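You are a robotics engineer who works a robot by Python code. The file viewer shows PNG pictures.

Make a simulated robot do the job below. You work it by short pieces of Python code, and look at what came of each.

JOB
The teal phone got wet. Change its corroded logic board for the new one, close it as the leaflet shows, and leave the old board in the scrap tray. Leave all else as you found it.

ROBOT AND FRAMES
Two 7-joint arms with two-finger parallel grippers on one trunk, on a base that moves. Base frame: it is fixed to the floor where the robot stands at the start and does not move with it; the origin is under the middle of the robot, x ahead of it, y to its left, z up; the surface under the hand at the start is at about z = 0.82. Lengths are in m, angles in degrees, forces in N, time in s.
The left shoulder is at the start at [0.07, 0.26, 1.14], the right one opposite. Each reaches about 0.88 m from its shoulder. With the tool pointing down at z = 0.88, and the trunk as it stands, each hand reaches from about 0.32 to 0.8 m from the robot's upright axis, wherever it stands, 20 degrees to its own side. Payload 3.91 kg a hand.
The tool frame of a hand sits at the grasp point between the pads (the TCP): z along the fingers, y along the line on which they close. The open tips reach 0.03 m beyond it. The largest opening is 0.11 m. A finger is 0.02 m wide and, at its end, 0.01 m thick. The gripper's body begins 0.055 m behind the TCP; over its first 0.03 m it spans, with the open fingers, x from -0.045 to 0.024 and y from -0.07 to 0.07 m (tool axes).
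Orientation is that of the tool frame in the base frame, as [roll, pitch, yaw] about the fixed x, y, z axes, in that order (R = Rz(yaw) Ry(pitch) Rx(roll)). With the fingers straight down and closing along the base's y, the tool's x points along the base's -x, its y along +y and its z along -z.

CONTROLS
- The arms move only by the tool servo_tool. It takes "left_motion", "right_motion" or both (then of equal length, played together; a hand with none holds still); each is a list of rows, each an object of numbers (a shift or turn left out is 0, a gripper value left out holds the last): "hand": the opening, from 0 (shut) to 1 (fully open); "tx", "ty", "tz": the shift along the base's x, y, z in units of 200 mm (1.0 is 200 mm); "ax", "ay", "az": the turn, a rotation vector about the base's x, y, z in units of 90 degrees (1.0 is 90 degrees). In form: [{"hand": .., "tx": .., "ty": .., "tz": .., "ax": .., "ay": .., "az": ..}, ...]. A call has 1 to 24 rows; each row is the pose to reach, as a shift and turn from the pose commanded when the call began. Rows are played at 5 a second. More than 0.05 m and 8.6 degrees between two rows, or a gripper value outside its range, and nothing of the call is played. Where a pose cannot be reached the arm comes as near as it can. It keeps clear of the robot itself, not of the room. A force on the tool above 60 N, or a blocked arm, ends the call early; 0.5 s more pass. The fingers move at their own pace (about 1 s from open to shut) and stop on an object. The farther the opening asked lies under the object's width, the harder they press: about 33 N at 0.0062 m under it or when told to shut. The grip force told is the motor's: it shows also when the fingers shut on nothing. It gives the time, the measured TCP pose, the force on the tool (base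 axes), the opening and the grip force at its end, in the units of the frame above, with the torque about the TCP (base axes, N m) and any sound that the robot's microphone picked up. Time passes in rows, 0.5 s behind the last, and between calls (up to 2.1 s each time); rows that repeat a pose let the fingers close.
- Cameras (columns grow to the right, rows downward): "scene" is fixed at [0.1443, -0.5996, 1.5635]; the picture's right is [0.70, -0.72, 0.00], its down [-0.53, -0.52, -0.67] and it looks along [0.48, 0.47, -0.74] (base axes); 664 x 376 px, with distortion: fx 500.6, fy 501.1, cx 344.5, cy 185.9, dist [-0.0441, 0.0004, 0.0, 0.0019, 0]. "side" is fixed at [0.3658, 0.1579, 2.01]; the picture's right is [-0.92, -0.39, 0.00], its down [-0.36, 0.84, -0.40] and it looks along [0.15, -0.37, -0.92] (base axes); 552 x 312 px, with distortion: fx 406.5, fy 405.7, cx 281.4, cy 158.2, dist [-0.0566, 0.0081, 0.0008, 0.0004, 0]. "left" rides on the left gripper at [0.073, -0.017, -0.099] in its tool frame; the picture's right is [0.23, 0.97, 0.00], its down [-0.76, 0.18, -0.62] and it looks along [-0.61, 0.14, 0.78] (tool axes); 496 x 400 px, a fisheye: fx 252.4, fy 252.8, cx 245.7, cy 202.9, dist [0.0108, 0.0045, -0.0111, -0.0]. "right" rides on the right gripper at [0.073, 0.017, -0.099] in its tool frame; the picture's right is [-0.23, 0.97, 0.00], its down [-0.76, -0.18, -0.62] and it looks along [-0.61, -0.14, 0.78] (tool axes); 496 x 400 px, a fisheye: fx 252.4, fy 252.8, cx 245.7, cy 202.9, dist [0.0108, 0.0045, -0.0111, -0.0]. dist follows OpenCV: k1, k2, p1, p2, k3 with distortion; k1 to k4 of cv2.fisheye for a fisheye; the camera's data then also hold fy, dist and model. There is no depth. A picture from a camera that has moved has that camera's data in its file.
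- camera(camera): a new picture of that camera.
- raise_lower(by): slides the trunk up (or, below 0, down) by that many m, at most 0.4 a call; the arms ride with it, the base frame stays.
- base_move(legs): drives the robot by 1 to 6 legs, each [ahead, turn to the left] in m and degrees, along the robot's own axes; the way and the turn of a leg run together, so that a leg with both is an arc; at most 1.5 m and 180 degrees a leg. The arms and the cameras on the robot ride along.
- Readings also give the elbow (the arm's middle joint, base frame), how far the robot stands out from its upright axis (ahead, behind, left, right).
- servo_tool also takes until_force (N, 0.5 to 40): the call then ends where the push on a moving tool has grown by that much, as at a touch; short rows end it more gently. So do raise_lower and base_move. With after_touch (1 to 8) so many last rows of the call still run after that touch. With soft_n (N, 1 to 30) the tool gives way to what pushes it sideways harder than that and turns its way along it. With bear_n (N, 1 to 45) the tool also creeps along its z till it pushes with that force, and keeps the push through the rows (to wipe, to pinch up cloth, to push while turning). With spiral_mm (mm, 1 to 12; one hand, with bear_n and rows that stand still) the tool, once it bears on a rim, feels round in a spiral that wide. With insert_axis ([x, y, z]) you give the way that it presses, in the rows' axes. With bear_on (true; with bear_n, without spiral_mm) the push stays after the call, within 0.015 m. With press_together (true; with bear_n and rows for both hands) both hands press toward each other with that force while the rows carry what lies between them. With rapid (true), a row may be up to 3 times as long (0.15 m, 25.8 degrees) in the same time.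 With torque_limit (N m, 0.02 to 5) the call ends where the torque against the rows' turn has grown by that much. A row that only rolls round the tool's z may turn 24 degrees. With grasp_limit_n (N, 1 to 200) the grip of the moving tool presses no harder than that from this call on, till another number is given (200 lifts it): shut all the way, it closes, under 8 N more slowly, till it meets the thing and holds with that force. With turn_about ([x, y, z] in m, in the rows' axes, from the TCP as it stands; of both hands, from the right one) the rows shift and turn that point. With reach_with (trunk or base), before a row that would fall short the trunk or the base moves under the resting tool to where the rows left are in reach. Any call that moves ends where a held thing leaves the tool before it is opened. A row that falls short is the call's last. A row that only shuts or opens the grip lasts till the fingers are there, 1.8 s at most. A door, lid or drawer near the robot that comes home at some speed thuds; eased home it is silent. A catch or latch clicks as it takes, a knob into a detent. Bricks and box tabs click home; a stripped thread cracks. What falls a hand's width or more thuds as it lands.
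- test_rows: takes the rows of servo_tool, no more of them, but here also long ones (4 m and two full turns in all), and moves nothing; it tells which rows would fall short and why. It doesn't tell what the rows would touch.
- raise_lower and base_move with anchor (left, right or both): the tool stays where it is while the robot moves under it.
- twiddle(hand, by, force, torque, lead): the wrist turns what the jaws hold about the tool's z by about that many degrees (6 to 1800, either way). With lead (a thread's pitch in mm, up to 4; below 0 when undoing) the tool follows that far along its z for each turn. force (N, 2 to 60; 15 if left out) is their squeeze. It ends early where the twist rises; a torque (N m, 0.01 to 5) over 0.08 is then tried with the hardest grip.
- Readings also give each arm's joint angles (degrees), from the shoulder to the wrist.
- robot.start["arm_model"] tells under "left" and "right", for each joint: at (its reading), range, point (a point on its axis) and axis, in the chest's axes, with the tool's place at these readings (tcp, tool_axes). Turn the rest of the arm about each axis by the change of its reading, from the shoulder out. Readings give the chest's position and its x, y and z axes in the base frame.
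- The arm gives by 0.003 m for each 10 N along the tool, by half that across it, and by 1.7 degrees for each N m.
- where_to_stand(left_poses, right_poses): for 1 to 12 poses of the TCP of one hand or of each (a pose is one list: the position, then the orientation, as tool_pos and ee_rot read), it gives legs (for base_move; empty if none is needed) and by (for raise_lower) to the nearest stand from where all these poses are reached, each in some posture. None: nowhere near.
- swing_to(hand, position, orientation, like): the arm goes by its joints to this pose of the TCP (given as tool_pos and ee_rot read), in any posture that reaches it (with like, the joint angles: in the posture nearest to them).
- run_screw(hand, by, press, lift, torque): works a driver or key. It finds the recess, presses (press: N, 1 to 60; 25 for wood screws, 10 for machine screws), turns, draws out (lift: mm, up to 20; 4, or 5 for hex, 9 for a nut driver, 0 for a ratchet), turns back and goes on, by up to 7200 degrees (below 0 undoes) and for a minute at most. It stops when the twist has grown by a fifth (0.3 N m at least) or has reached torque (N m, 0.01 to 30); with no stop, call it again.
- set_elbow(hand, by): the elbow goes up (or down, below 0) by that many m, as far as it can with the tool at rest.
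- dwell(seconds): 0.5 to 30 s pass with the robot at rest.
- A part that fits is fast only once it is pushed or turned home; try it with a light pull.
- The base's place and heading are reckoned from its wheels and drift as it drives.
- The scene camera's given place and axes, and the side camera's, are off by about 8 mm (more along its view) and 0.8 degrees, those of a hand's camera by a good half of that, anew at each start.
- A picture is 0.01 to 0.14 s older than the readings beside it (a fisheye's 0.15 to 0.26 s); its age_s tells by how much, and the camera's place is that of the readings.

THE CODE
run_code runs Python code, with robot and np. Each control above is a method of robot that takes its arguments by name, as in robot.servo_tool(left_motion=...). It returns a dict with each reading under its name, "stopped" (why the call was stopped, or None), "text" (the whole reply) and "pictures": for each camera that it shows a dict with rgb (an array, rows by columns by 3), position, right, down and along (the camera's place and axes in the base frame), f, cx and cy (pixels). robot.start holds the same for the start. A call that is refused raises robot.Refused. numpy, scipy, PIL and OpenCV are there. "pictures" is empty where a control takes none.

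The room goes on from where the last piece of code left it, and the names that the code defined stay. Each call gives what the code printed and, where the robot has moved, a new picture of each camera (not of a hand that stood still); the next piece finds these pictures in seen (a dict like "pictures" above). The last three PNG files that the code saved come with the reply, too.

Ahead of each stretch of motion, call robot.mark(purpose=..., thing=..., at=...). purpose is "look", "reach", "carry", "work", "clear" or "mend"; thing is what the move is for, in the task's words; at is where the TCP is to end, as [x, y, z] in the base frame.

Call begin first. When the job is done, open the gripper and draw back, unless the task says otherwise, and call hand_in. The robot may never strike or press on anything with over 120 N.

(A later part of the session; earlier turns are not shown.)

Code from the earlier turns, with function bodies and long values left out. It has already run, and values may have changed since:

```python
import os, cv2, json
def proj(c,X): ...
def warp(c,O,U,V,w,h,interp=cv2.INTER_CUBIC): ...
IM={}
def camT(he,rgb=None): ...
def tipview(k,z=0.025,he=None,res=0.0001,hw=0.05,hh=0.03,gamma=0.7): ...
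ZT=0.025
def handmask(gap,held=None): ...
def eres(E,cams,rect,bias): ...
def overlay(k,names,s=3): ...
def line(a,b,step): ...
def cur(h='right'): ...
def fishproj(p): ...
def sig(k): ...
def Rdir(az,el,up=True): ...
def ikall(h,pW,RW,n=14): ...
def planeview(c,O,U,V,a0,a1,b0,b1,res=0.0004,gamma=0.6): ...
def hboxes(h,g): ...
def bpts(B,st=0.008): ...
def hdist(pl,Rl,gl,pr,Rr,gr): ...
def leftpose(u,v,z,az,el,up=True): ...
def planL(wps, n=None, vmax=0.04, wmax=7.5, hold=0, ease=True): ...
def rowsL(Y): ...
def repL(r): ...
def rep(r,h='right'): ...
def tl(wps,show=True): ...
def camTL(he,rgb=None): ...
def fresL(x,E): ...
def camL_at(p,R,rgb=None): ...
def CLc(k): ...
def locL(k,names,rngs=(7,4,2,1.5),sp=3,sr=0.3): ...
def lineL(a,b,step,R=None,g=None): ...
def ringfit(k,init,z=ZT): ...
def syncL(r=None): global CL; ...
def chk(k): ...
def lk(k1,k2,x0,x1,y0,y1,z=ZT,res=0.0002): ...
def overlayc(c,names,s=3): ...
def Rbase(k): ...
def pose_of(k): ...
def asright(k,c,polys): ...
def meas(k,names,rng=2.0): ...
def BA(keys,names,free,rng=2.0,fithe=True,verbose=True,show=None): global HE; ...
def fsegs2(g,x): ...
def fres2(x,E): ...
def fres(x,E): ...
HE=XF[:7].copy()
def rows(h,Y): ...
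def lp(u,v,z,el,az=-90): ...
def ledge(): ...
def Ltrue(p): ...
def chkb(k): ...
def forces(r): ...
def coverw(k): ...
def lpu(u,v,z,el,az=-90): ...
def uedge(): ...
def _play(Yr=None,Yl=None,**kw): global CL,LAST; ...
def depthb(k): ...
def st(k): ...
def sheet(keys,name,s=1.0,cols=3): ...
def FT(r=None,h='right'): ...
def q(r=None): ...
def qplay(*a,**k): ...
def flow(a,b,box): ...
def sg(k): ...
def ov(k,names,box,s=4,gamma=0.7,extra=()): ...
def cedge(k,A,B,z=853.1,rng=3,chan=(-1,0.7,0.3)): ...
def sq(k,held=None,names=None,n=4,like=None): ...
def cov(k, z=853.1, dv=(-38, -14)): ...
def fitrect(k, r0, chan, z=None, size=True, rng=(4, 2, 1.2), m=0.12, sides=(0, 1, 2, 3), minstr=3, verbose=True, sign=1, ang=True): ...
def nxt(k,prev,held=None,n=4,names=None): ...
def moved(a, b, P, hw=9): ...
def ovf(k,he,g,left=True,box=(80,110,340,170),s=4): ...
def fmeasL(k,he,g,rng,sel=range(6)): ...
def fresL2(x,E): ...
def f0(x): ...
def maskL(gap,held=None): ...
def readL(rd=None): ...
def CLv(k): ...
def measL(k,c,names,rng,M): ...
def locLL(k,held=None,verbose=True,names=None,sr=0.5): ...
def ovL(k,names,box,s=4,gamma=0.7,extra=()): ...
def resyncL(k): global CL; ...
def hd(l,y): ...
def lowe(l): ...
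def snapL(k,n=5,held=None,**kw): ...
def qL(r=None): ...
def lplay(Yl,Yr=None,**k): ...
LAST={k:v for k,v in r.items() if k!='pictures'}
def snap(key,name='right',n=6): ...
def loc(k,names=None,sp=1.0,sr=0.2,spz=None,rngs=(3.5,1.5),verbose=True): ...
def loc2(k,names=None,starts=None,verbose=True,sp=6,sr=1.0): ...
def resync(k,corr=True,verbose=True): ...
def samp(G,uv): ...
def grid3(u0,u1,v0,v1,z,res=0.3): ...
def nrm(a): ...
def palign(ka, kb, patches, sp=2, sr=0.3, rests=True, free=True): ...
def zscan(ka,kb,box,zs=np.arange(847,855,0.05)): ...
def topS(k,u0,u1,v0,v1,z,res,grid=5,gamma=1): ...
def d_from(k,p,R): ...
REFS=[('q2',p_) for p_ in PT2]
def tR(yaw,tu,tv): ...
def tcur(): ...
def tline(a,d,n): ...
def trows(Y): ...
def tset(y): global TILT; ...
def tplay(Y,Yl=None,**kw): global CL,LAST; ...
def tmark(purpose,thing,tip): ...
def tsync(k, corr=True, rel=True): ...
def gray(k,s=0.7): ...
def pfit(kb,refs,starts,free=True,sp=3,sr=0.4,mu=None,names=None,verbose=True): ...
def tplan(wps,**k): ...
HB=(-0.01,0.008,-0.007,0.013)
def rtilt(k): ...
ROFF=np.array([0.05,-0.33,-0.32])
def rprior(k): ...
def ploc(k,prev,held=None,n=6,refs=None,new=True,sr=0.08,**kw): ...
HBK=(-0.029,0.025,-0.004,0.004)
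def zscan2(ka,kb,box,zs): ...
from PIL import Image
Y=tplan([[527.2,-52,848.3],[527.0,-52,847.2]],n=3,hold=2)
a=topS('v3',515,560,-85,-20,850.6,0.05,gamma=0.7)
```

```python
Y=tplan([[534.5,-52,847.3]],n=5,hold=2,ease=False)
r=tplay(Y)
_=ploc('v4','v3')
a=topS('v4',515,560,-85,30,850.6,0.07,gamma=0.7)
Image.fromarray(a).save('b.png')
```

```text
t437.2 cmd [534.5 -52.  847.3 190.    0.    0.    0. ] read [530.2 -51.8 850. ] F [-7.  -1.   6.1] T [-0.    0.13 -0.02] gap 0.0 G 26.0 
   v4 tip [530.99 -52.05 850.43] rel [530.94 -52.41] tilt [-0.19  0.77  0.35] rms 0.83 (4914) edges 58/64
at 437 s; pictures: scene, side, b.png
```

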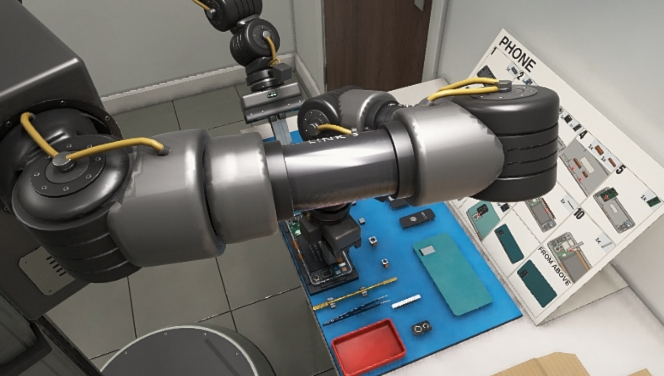

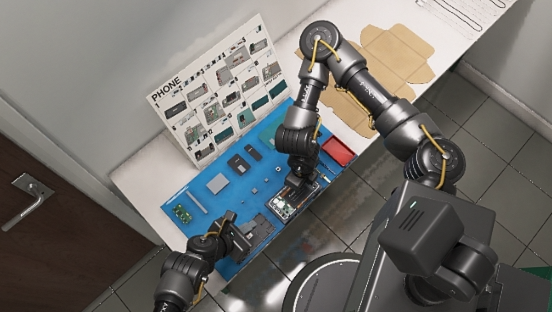

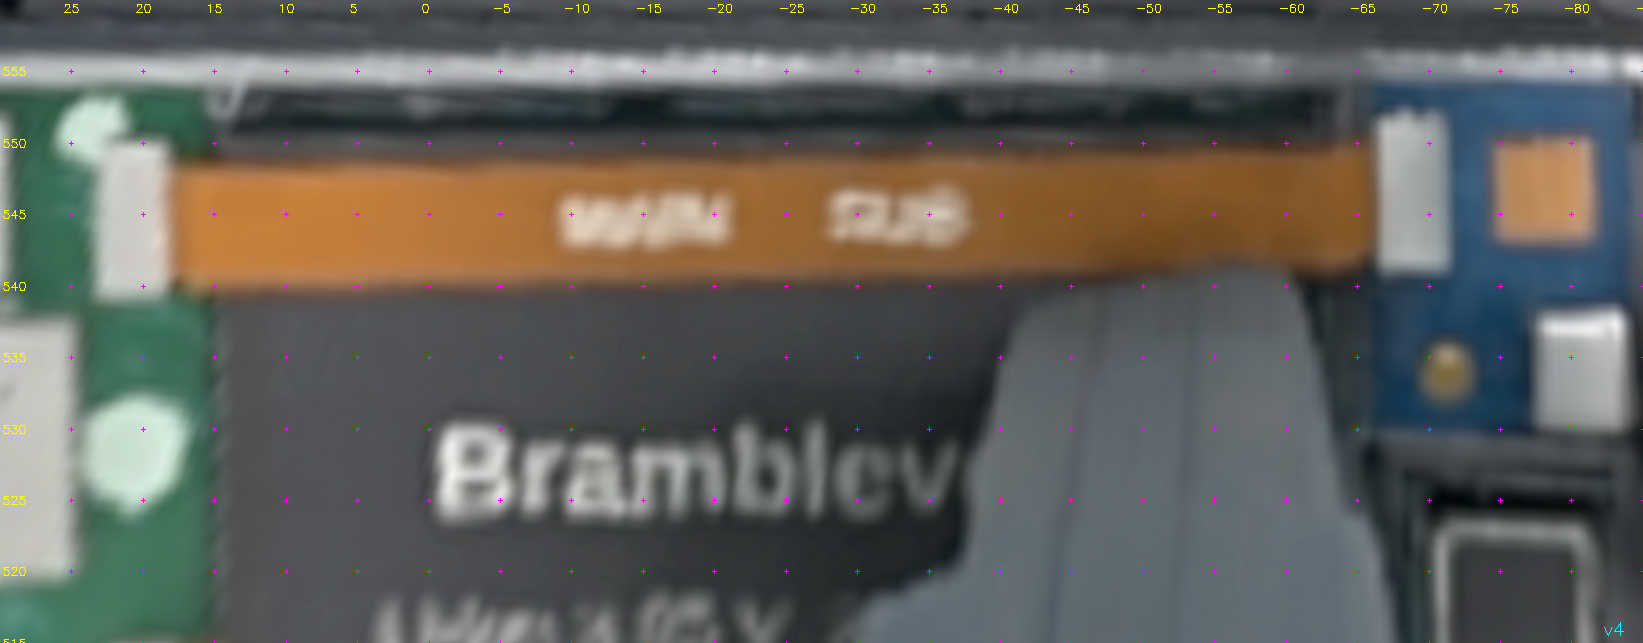

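```python
Y=tplan([[537.0,-52,848.2]],n=3,hold=2,ease=False)
r=tplay(Y)
_=ploc('v5','v4',refs=REFS[:2])
a=topS('v5',515,560,-85,30,850.6,0.07,gamma=0.7)
Image.fromarray(a).save('b.png')
```

```text
t438.3 cmd [537.  -52.  848.2 190.    0.    0.    0. ] read [532.1 -51.8 849.9] F [-10.2  -1.5   3.4] T [-0.04  0.27 -0.07] gap 0.0 G 26.1 
   v5 tip [538.76 -61.81 851.75] rel [532.7  -64.79] tilt [-0.16  1.03  0.41] rms 0.98 (4755) edges 2/3
at 438 s; pictures: scene, side, b.png
```

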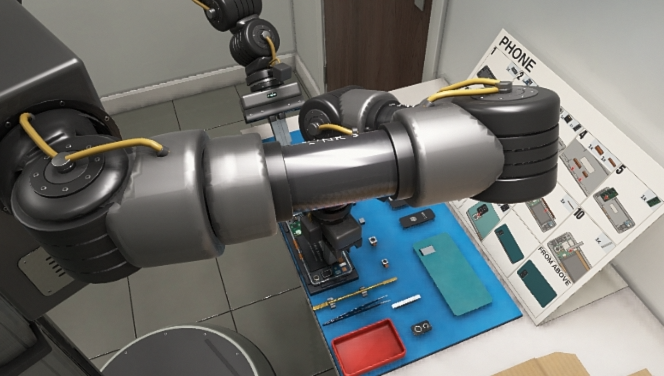

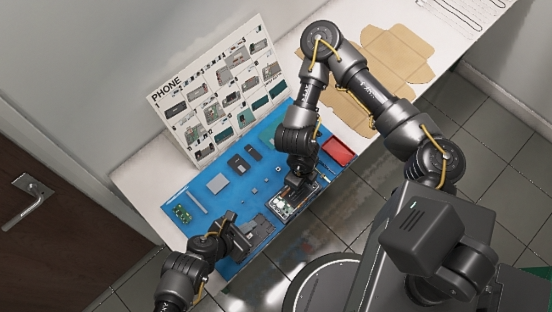

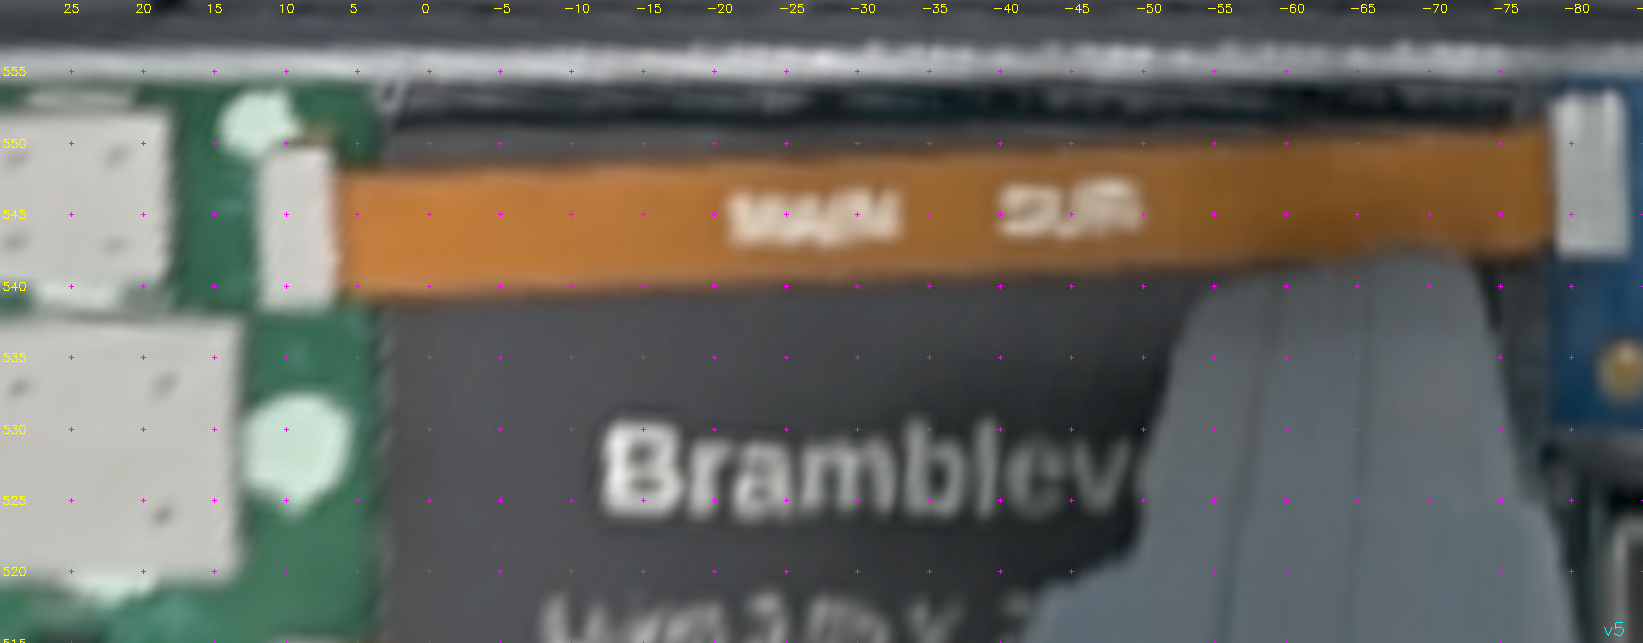

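```python
REFB=[('v3',(521,531,-35,-1,850.4)),('v3',(503,519,-28,2,850.4)),('v3',(517,553,24,46,850.4)),('v3',(507,523,-82,-69,850.1)),('v3',(491,501,-82,-71,850.3))]
_=ploc('v5','v4',refs=REFB,new=False)
Y=tplan([[537.0,-52,848.3,190,0,0,-4]],n=4,hold=2,ease=False)
r=tplay(Y)
_=ploc('v6','v5',refs=REFB)
a=topS('v6',515,560,-85,30,850.6,0.07,gamma=0.7)
Image.fromarray(a).save('b.png')
```

```text
v5 tip [531.98 -52.03 850.3 ] rel [531.59 -52.42] tilt [-0.15  1.05  0.33] rms 0.24 (9087) edges 59/64
t439.6 cmd [537.  -52.  848.3 190.    0.    0.   -4. ] read [534.9 -50.7 850.3] F [-1.6 -0.2  3.6] T [0.03 0.06 0.  ] gap 0.0 G 25.7 HEARD pop
   v6 tip [536.66 -51.16 850.82] rel [536.32 -51.6 ] tilt [0.07 0.59 0.33] rms 0.23 (8532) edges 56/62
at 440 s; pictures: scene, right, side, b.png
```

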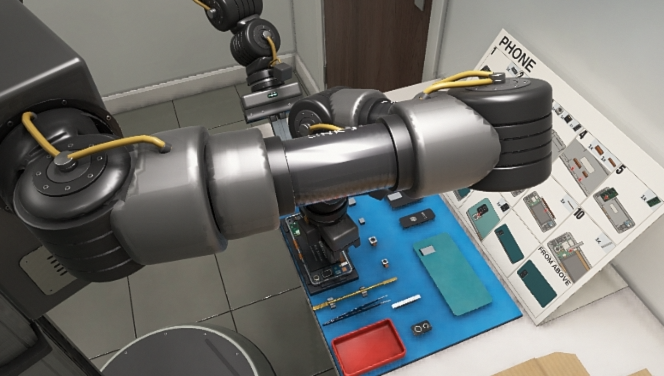

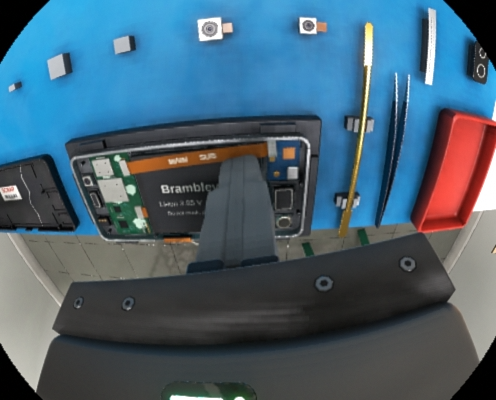

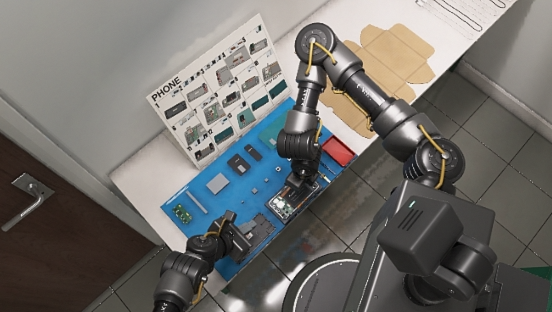

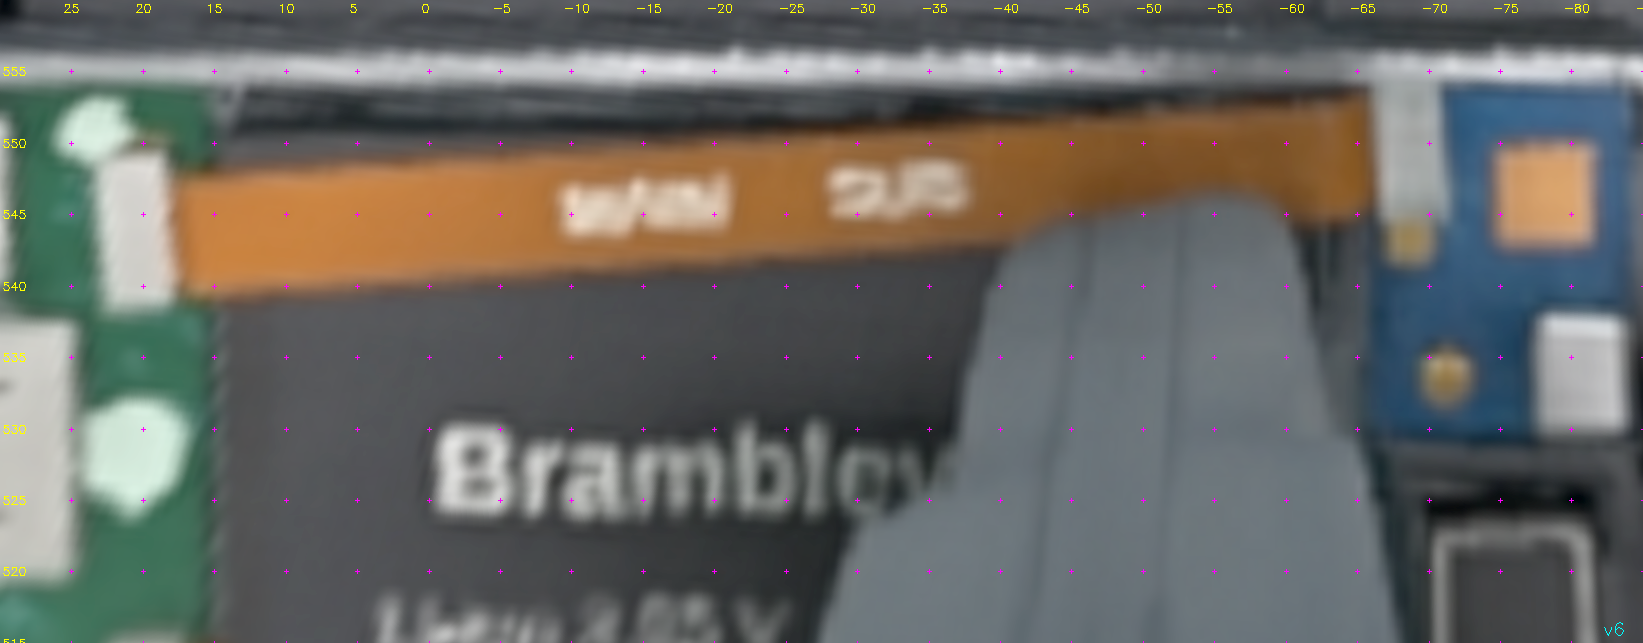

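```python
snap('l45','left',6)
ks=[k for k in IM if k.startswith('l') and k[1:].isdigit()]
print(ks)
def crop(k,P,w=40,s=8):
    c=CLv(k); uv=proj(c,np.array([P])/1000)[0]; x,y=int(uv[0]),int(uv[1])
    im=cv2.copyMakeBorder(IM[k]['rgb'],w,w,w,w,0)[y:y+2*w,x:x+2*w]
    im=(255*(im/255.)**0.6).astype(np.uint8)
    im=cv2.resize(im,None,fx=s,fy=s,interpolation=cv2.INTER_CUBIC); cv2.putText(im,k,(5,20),0,0.7,(255,255,0),2); return im
ims=[]
for k in ['l36','l37','l38','l39','l40','l41','l42','l43']:
    im=(255*(IM[k]['rgb']/255.)**0.7).astype(np.uint8); cv2.putText(im,k,(5,20),0,0.7,(255,255,0),2); ims.append(im)
Image.fromarray(np.vstack([np.hstack(ims[:4]),np.hstack(ims[4:])])).save('a.png')
Image.fromarray((255*(IM['l45']['rgb'][0:120,200:330]/255.)**0.6).astype(np.uint8)).resize((1300,1200),Image.BICUBIC).save('b.png')
```

```text
['l0', 'l1', 'l2', 'l3', 'l4', 'l5', 'l6', 'l7', 'l8', 'l9', 'l10', 'l11', 'l12', 'l20', 'l21', 'l22', 'l23', 'l24', 'l25', 'l26', 'l27', 'l28', 'l29', 'l30', 'l31', 'l32', 'l33', 'l34', 'l35', 'l36', 'l37', 'l38', 'l39', 'l40', 'l41', 'l42', 'l43', 'l44', 'l45']
at 440 s; pictures: a.png, b.png
```

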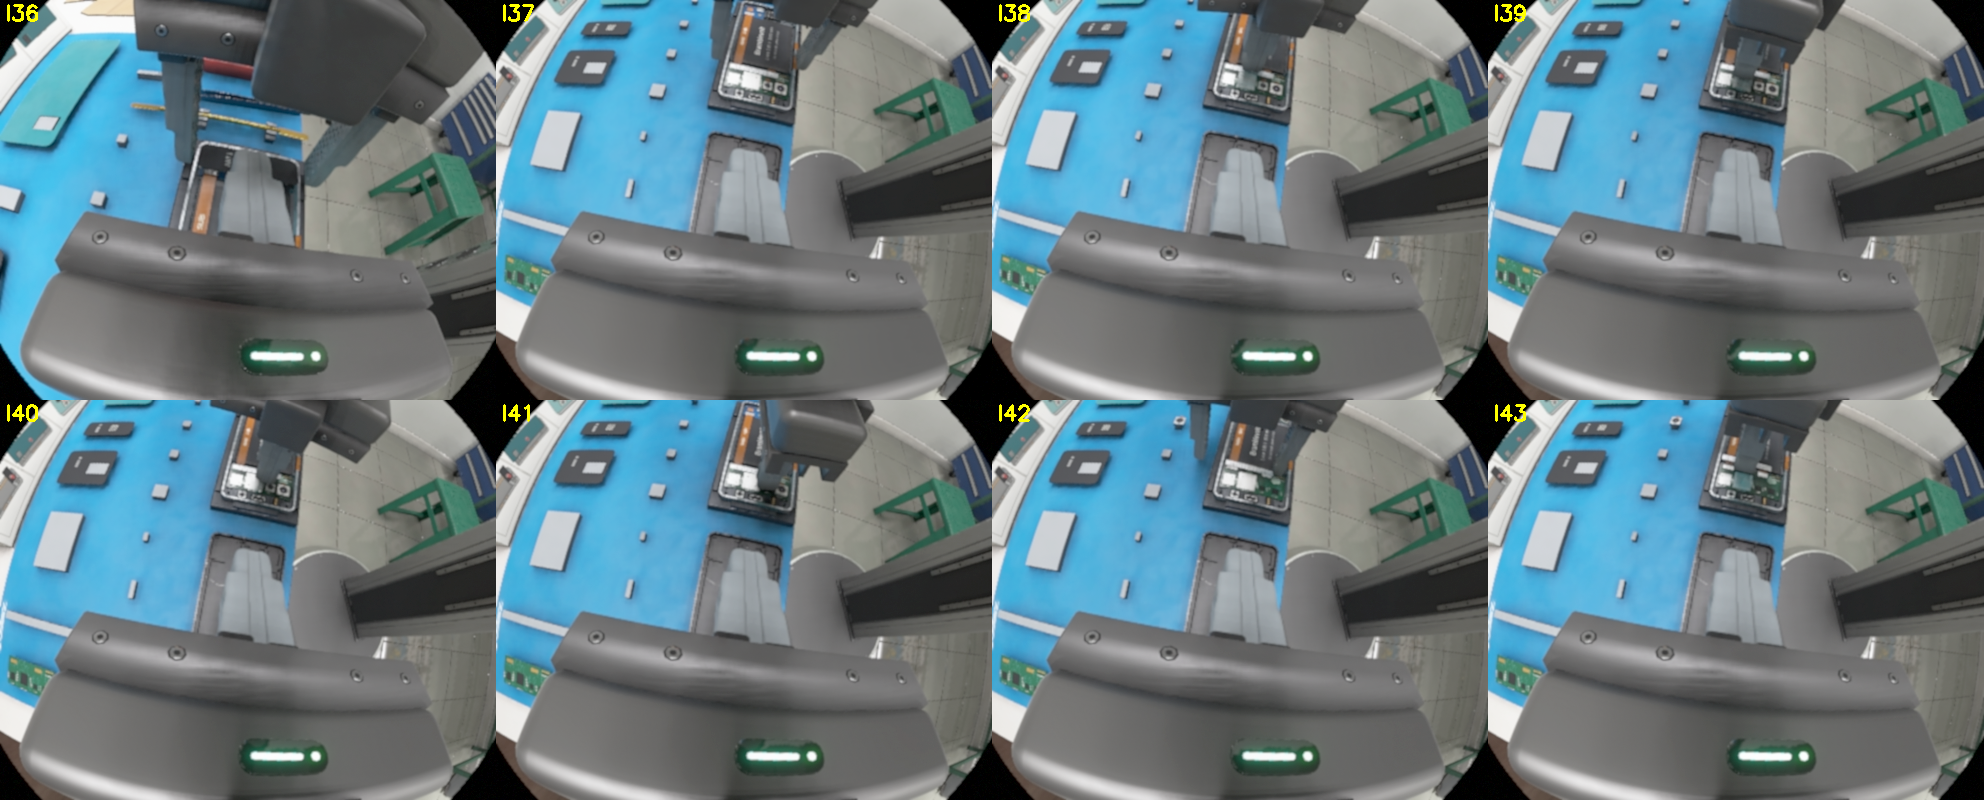

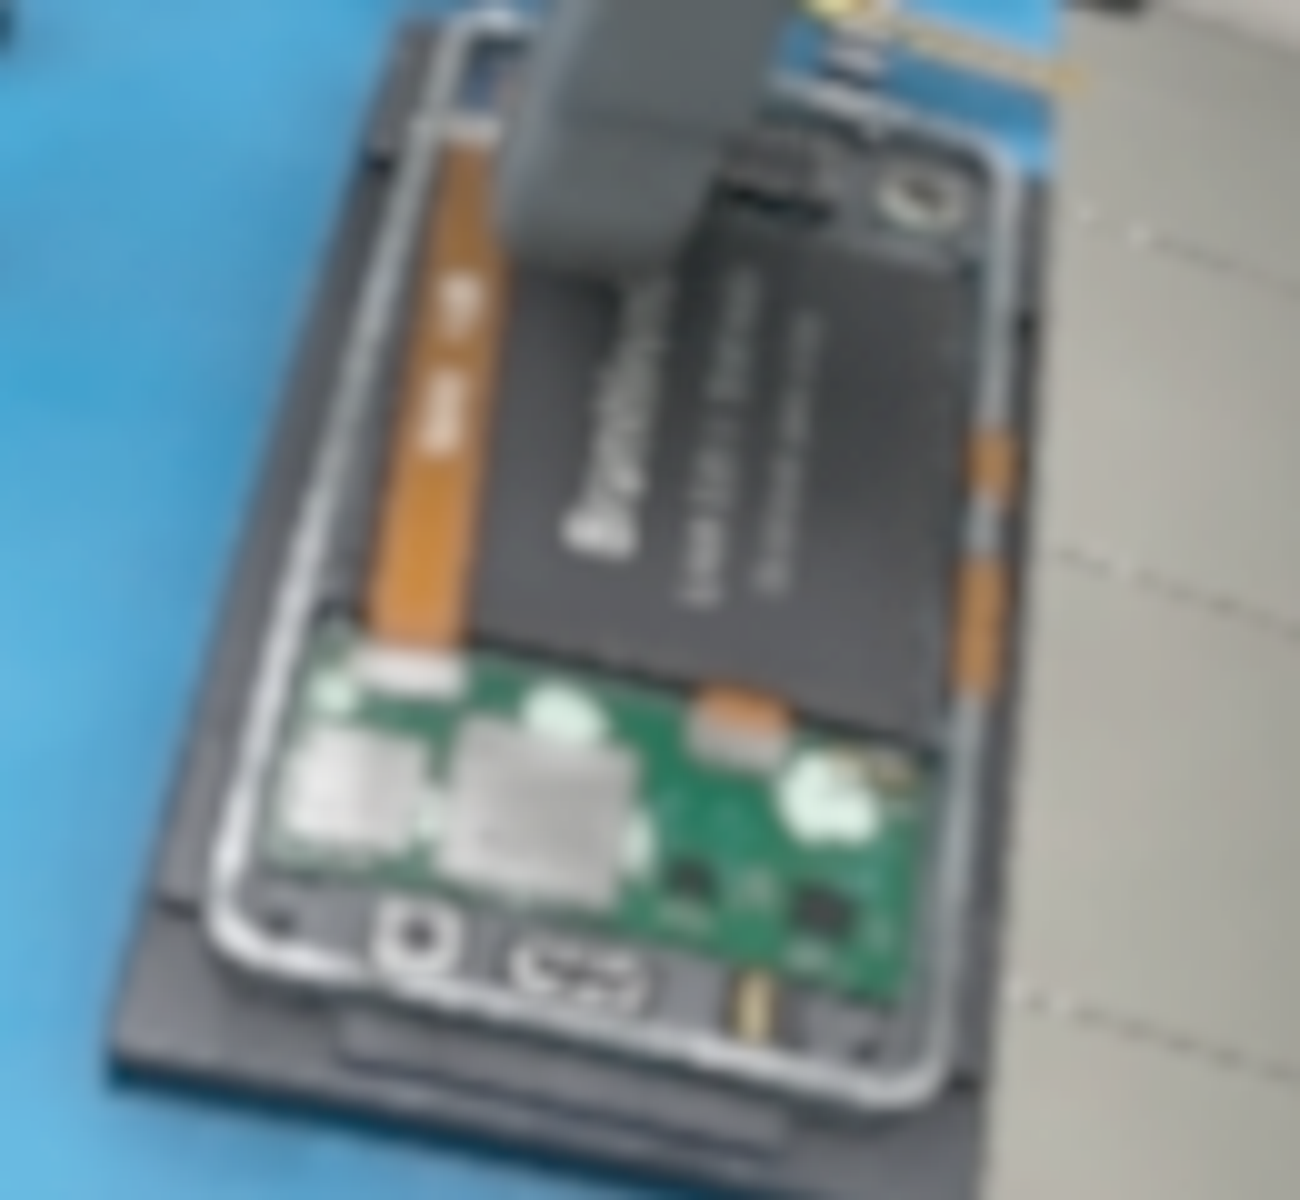

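```python
L_=[(k,round(IM[k]['read']['right_finger_gap']*1000,1)) for k in IM if not k.startswith('l') and 'read' in IM[k] and IM[k]['read'] and 'right_finger_gap' in IM[k]['read']]
print([x for x in L_ if x[1]>20])
print(ZT,HE,ROFF, HB, HBK)
```

```text
[('sc1', 70.0), ('glass_A', 30.3), ('glass_up', 20.1), ('g3', 34.8), ('g4', 29.8), ('g5', 29.8), ('g6', 29.8), ('g8', 35.7), ('e0', 29.6), ('e1', 29.6), ('e2', 29.6), ('e3', 29.6), ('e4', 29.6), ('e5', 29.6), ('b0', 79.9), ('b1', 76.2), ('b2', 76.2), ('b3', 80.4), ('b4', 71.6), ('b5', 71.6), ('b6', 71.6), ('b7', 71.6), ('b8', 71.6), ('b9', 71.6), ('b10', 79.1), ('b11', 71.5), ('b20', 59.8), ('b21', 79.2), ('b22', 79.2), ('b23', 71.5), ('b24', 78.5), ('b25', 71.8), ('b26', 71.8), ('b27', 71.8), ('b28', 71.9), ('b29', 62.8), ('b30', 62.8), ('b31', 78.5), ('b32', 71.3), ('b33', 71.3), ('b34', 71.3), ('b35', 71.3), ('b36', 71.3), ('b37', 71.3), ('b38', 70.9), ('b39', 48.1), ('c1', 77.8), ('c2', 77.8), ('c3', 71.7), ('c4', 71.7), ('c5', 71.6), ('c6', 71.6), ('c7', 60.2), ('h0', 37.7), ('h0b', 37.7), ('h1', 34.7), ('h2', 30.4), ('h3', 30.4), ('h4', 30.4), ('h5', 30.4), ('h6', 35.9), ('h7', 35.9), ('h8', 35.9), ('i3', 37.3), ('i4', 30.6), ('i5', 30.6), ('j0', 30.6), ('j1', 30.6), ('j2', 37.6), ('m0', 80.0), ('m1', 79.9), ('m2', 80.0), ('m3', 73.1), ('m4', 61.2), ('n1', 76.9), ('n2', 76.9), ('n3', 76.9), ('n4', 71.3), ('n5', 71.3), ('n6', 71.3), ('n7', 71.3), ('n8', 79.3), ('o0', 84.3), ('o1', 62.8), ('p14', 73.0), ('p15', 73.0), ('p16', 73.0), ('p17', 73.0), ('p18', 71.7), ('p19', 66.8), ('p20', 66.8), ('p21', 66.8), ('p22', 66.8), ('p23', 75.7), ('q0', 75.7), ('t19', 21.6), ('u11', 69.6), ('u12', 69.6), ('u13', 69.6)]
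0.025 [-1.06067726  2.35266464 -0.01804151 -0.10862243  0.38093022  0.28673051 19.65453083] [ 0.05 -0.33 -0.32] (-0.01, 0.008, -0.007, 0.013) (-0.029, 0.025, -0.004, 0.004)
at 440 s; pictures: none, as the robot has not moved
```

```python
def sideview(k,x=0.009,res=0.00005,y0=-0.06,y1=0.06,z0=0.0,z1=0.032,gamma=0.7):
    c=camT(HE,IM[k]['rgb']); w=int((y1-y0)/res);h=int((z1-z0)/res)
    im=warp(c,[x,y0,z0],[0,res,0],[0,0,res],w,h); im=np.ascontiguousarray((255*(im/255.)**gamma).astype(np.uint8))
    for y in np.arange(-0.1,0.1001,0.005):
        q=int(round((y-y0)/res)); cv2.putText(im,'%d'%round(y*1000),(q-8,12),0,0.4,(255,255,0),1)
        for z in np.arange(0,0.0501,0.005): cv2.drawMarker(im,(q,int(round((z-z0)/res))),(255,255,0),cv2.MARKER_CROSS,5,1)
    cv2.putText(im,k,(5,im.shape[0]-8),0,0.6,(0,255,255),1)
    return im
Image.fromarray(np.vstack([sideview(k,res=0.00007) for k in ['h0','j2','u11','m0']])).save('a.png')
```

```text
at 440 s; pictures: a.png
```

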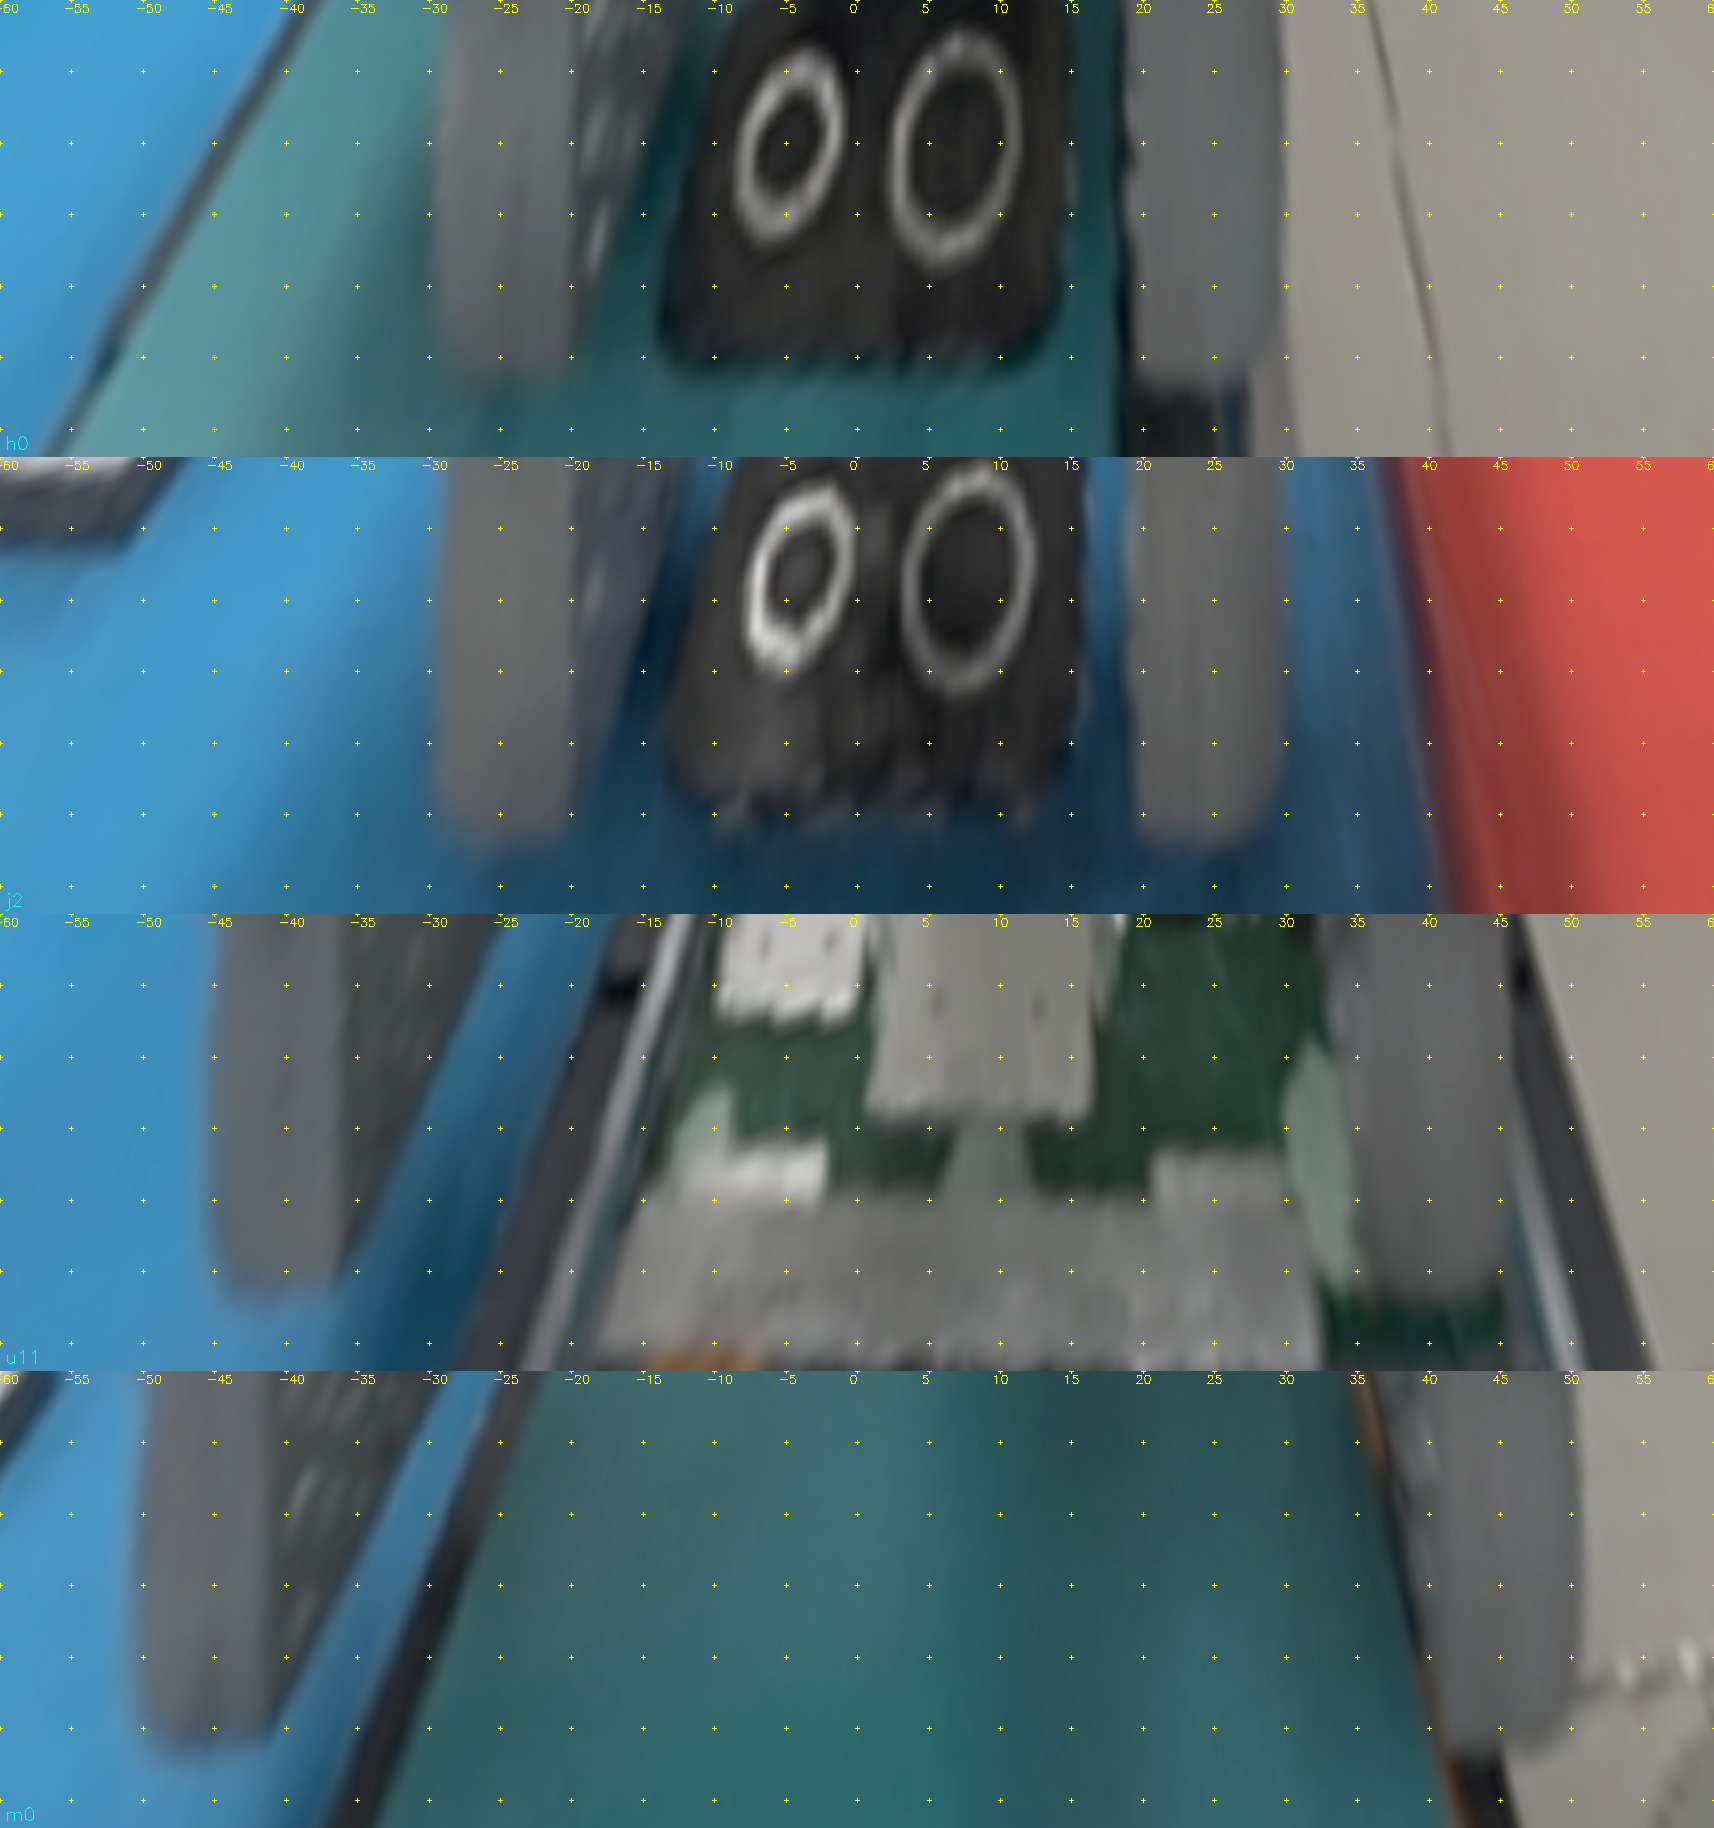

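```python
tsync('v6',corr=False)
Y=tplan([[534,-51,853.5,190,0,0,-5],[535,-40,860,185,40,0,-12],[536.6,-25.3,856.5,180,81,0,-18],[536.6,-25.3,854.5,180,81,0,-18]],hold=2)
print(len(Y))
t=robot.test_rows(right_motion=trows(Y)); print(t['text'])
print(LAST['text'])
```

```text
sync [-0.68  0.4   2.52] corr [0. 0.]
7
every row is in reach
time_s: 439.6
left_tool_pos: [0.5492, -0.0508, 0.9269]
left_ee_rot: [-179.5, -45.9, -113.2]
left_wrist_force: [-0.9, -0.6, 0.3]
left_mean force: [-0.05, -0.31, -0.01]
left_ft_torque: [0.02, 0.03, -0.03]
left_finger_gap: 0.0004
left_gripper_force: 24.1
left_joint angles: [91.1, 15.2, -117.1, 102.4, -21.6, 15.3, -112.8]
left_elbow: [0.5643, 0.3315, 1.2223]
right_tool_pos: [0.4729, -0.2531, 0.8748]
right_ee_rot: [179.4, -3.7, -12.6]
right_wrist_force: [-1.0, 0.1, 3.5]
right_mean force: [-1.55, 0.42, 3.55]
right_ft_torque: [0.05, 0.04, 0.0]
right_finger_gap: 0.0
right_gripper_force: 25.7
right_joint angles: [93.2, 34.9, -120.7, 137.9, -69.9, -22.3, 21.8]
right_elbow: [0.519, -0.4571, 1.2284]
right joints allow a turn about the tool's z of: [150.0, -190.0]
trunk travel left (down, up): [-0.739, 0.201]
robot x, y, heading: [0.1217, -0.0024, 0.1]
stands out: [0.53, 0.284, 0.402, 0.532]
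chest position: [0.1214, -0.0005, 1.2277]
chest axes: [[1.0, 0.0, 0.0001], [0.0, 1.0, -0.0002], [-0.0001, 0.0002, 1.0]]
heard: pop
at 440 s; pictures: scene, side
```

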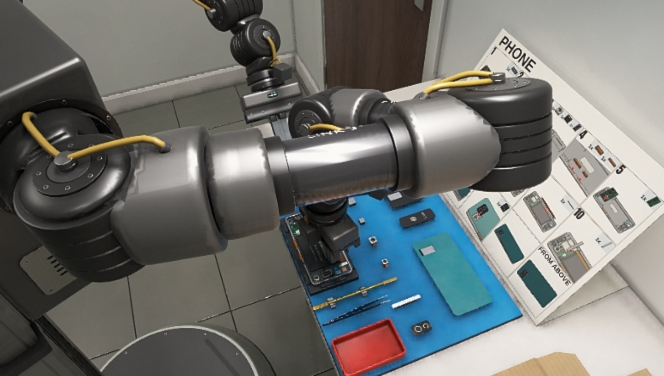

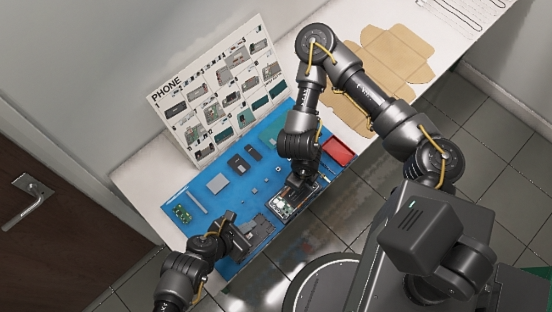

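```python
c=tcur(); c[2]-=1.8; c[0]+=0.7; tset(c)
tmark('reach','battery',[536.6,-24,851])
Y=tplan([[534,-51,854,190,0,0,-5],[535,-40,861,185,40,0,-12],[536.6,-25.3,857,180,81,0,-18],[536.6,-25.3,854.5,180,81,0,-18]],n=9,hold=3)
r=tplay(Y,grasp_limit_n=200)
_=ploc('v7','v6',refs=REFB)
print(r['right_joint angles'])
a=topS('v7',505,560,-90,45,850.4,0.07,gamma=0.7)
Image.fromarray(a).save('b.png')
Image.fromarray(IM['v7']['rgb']).resize((1488,1200),Image.LANCZOS).save('a.png')
```

```text
t442.1 cmd [536.6 -25.3 854.5 180.   81.    0.  -18. ] read [526.4 -26.2 854.9] F [-0.  -0.1  0.2] T [ 0.01 -0.01  0.01] gap 81.0 G 0.0 
   v7 tip [536.41 -25.75 855.29] rel [536.2  -26.26] tilt [-0.14  0.44  0.51] rms 0.78 (6498) edges 67/71
[98.4, 10.4, -136.3, 143.4, -70.9, -38.0, 62.0]
at 442 s; pictures: scene, right, side, b.png, a.png
```

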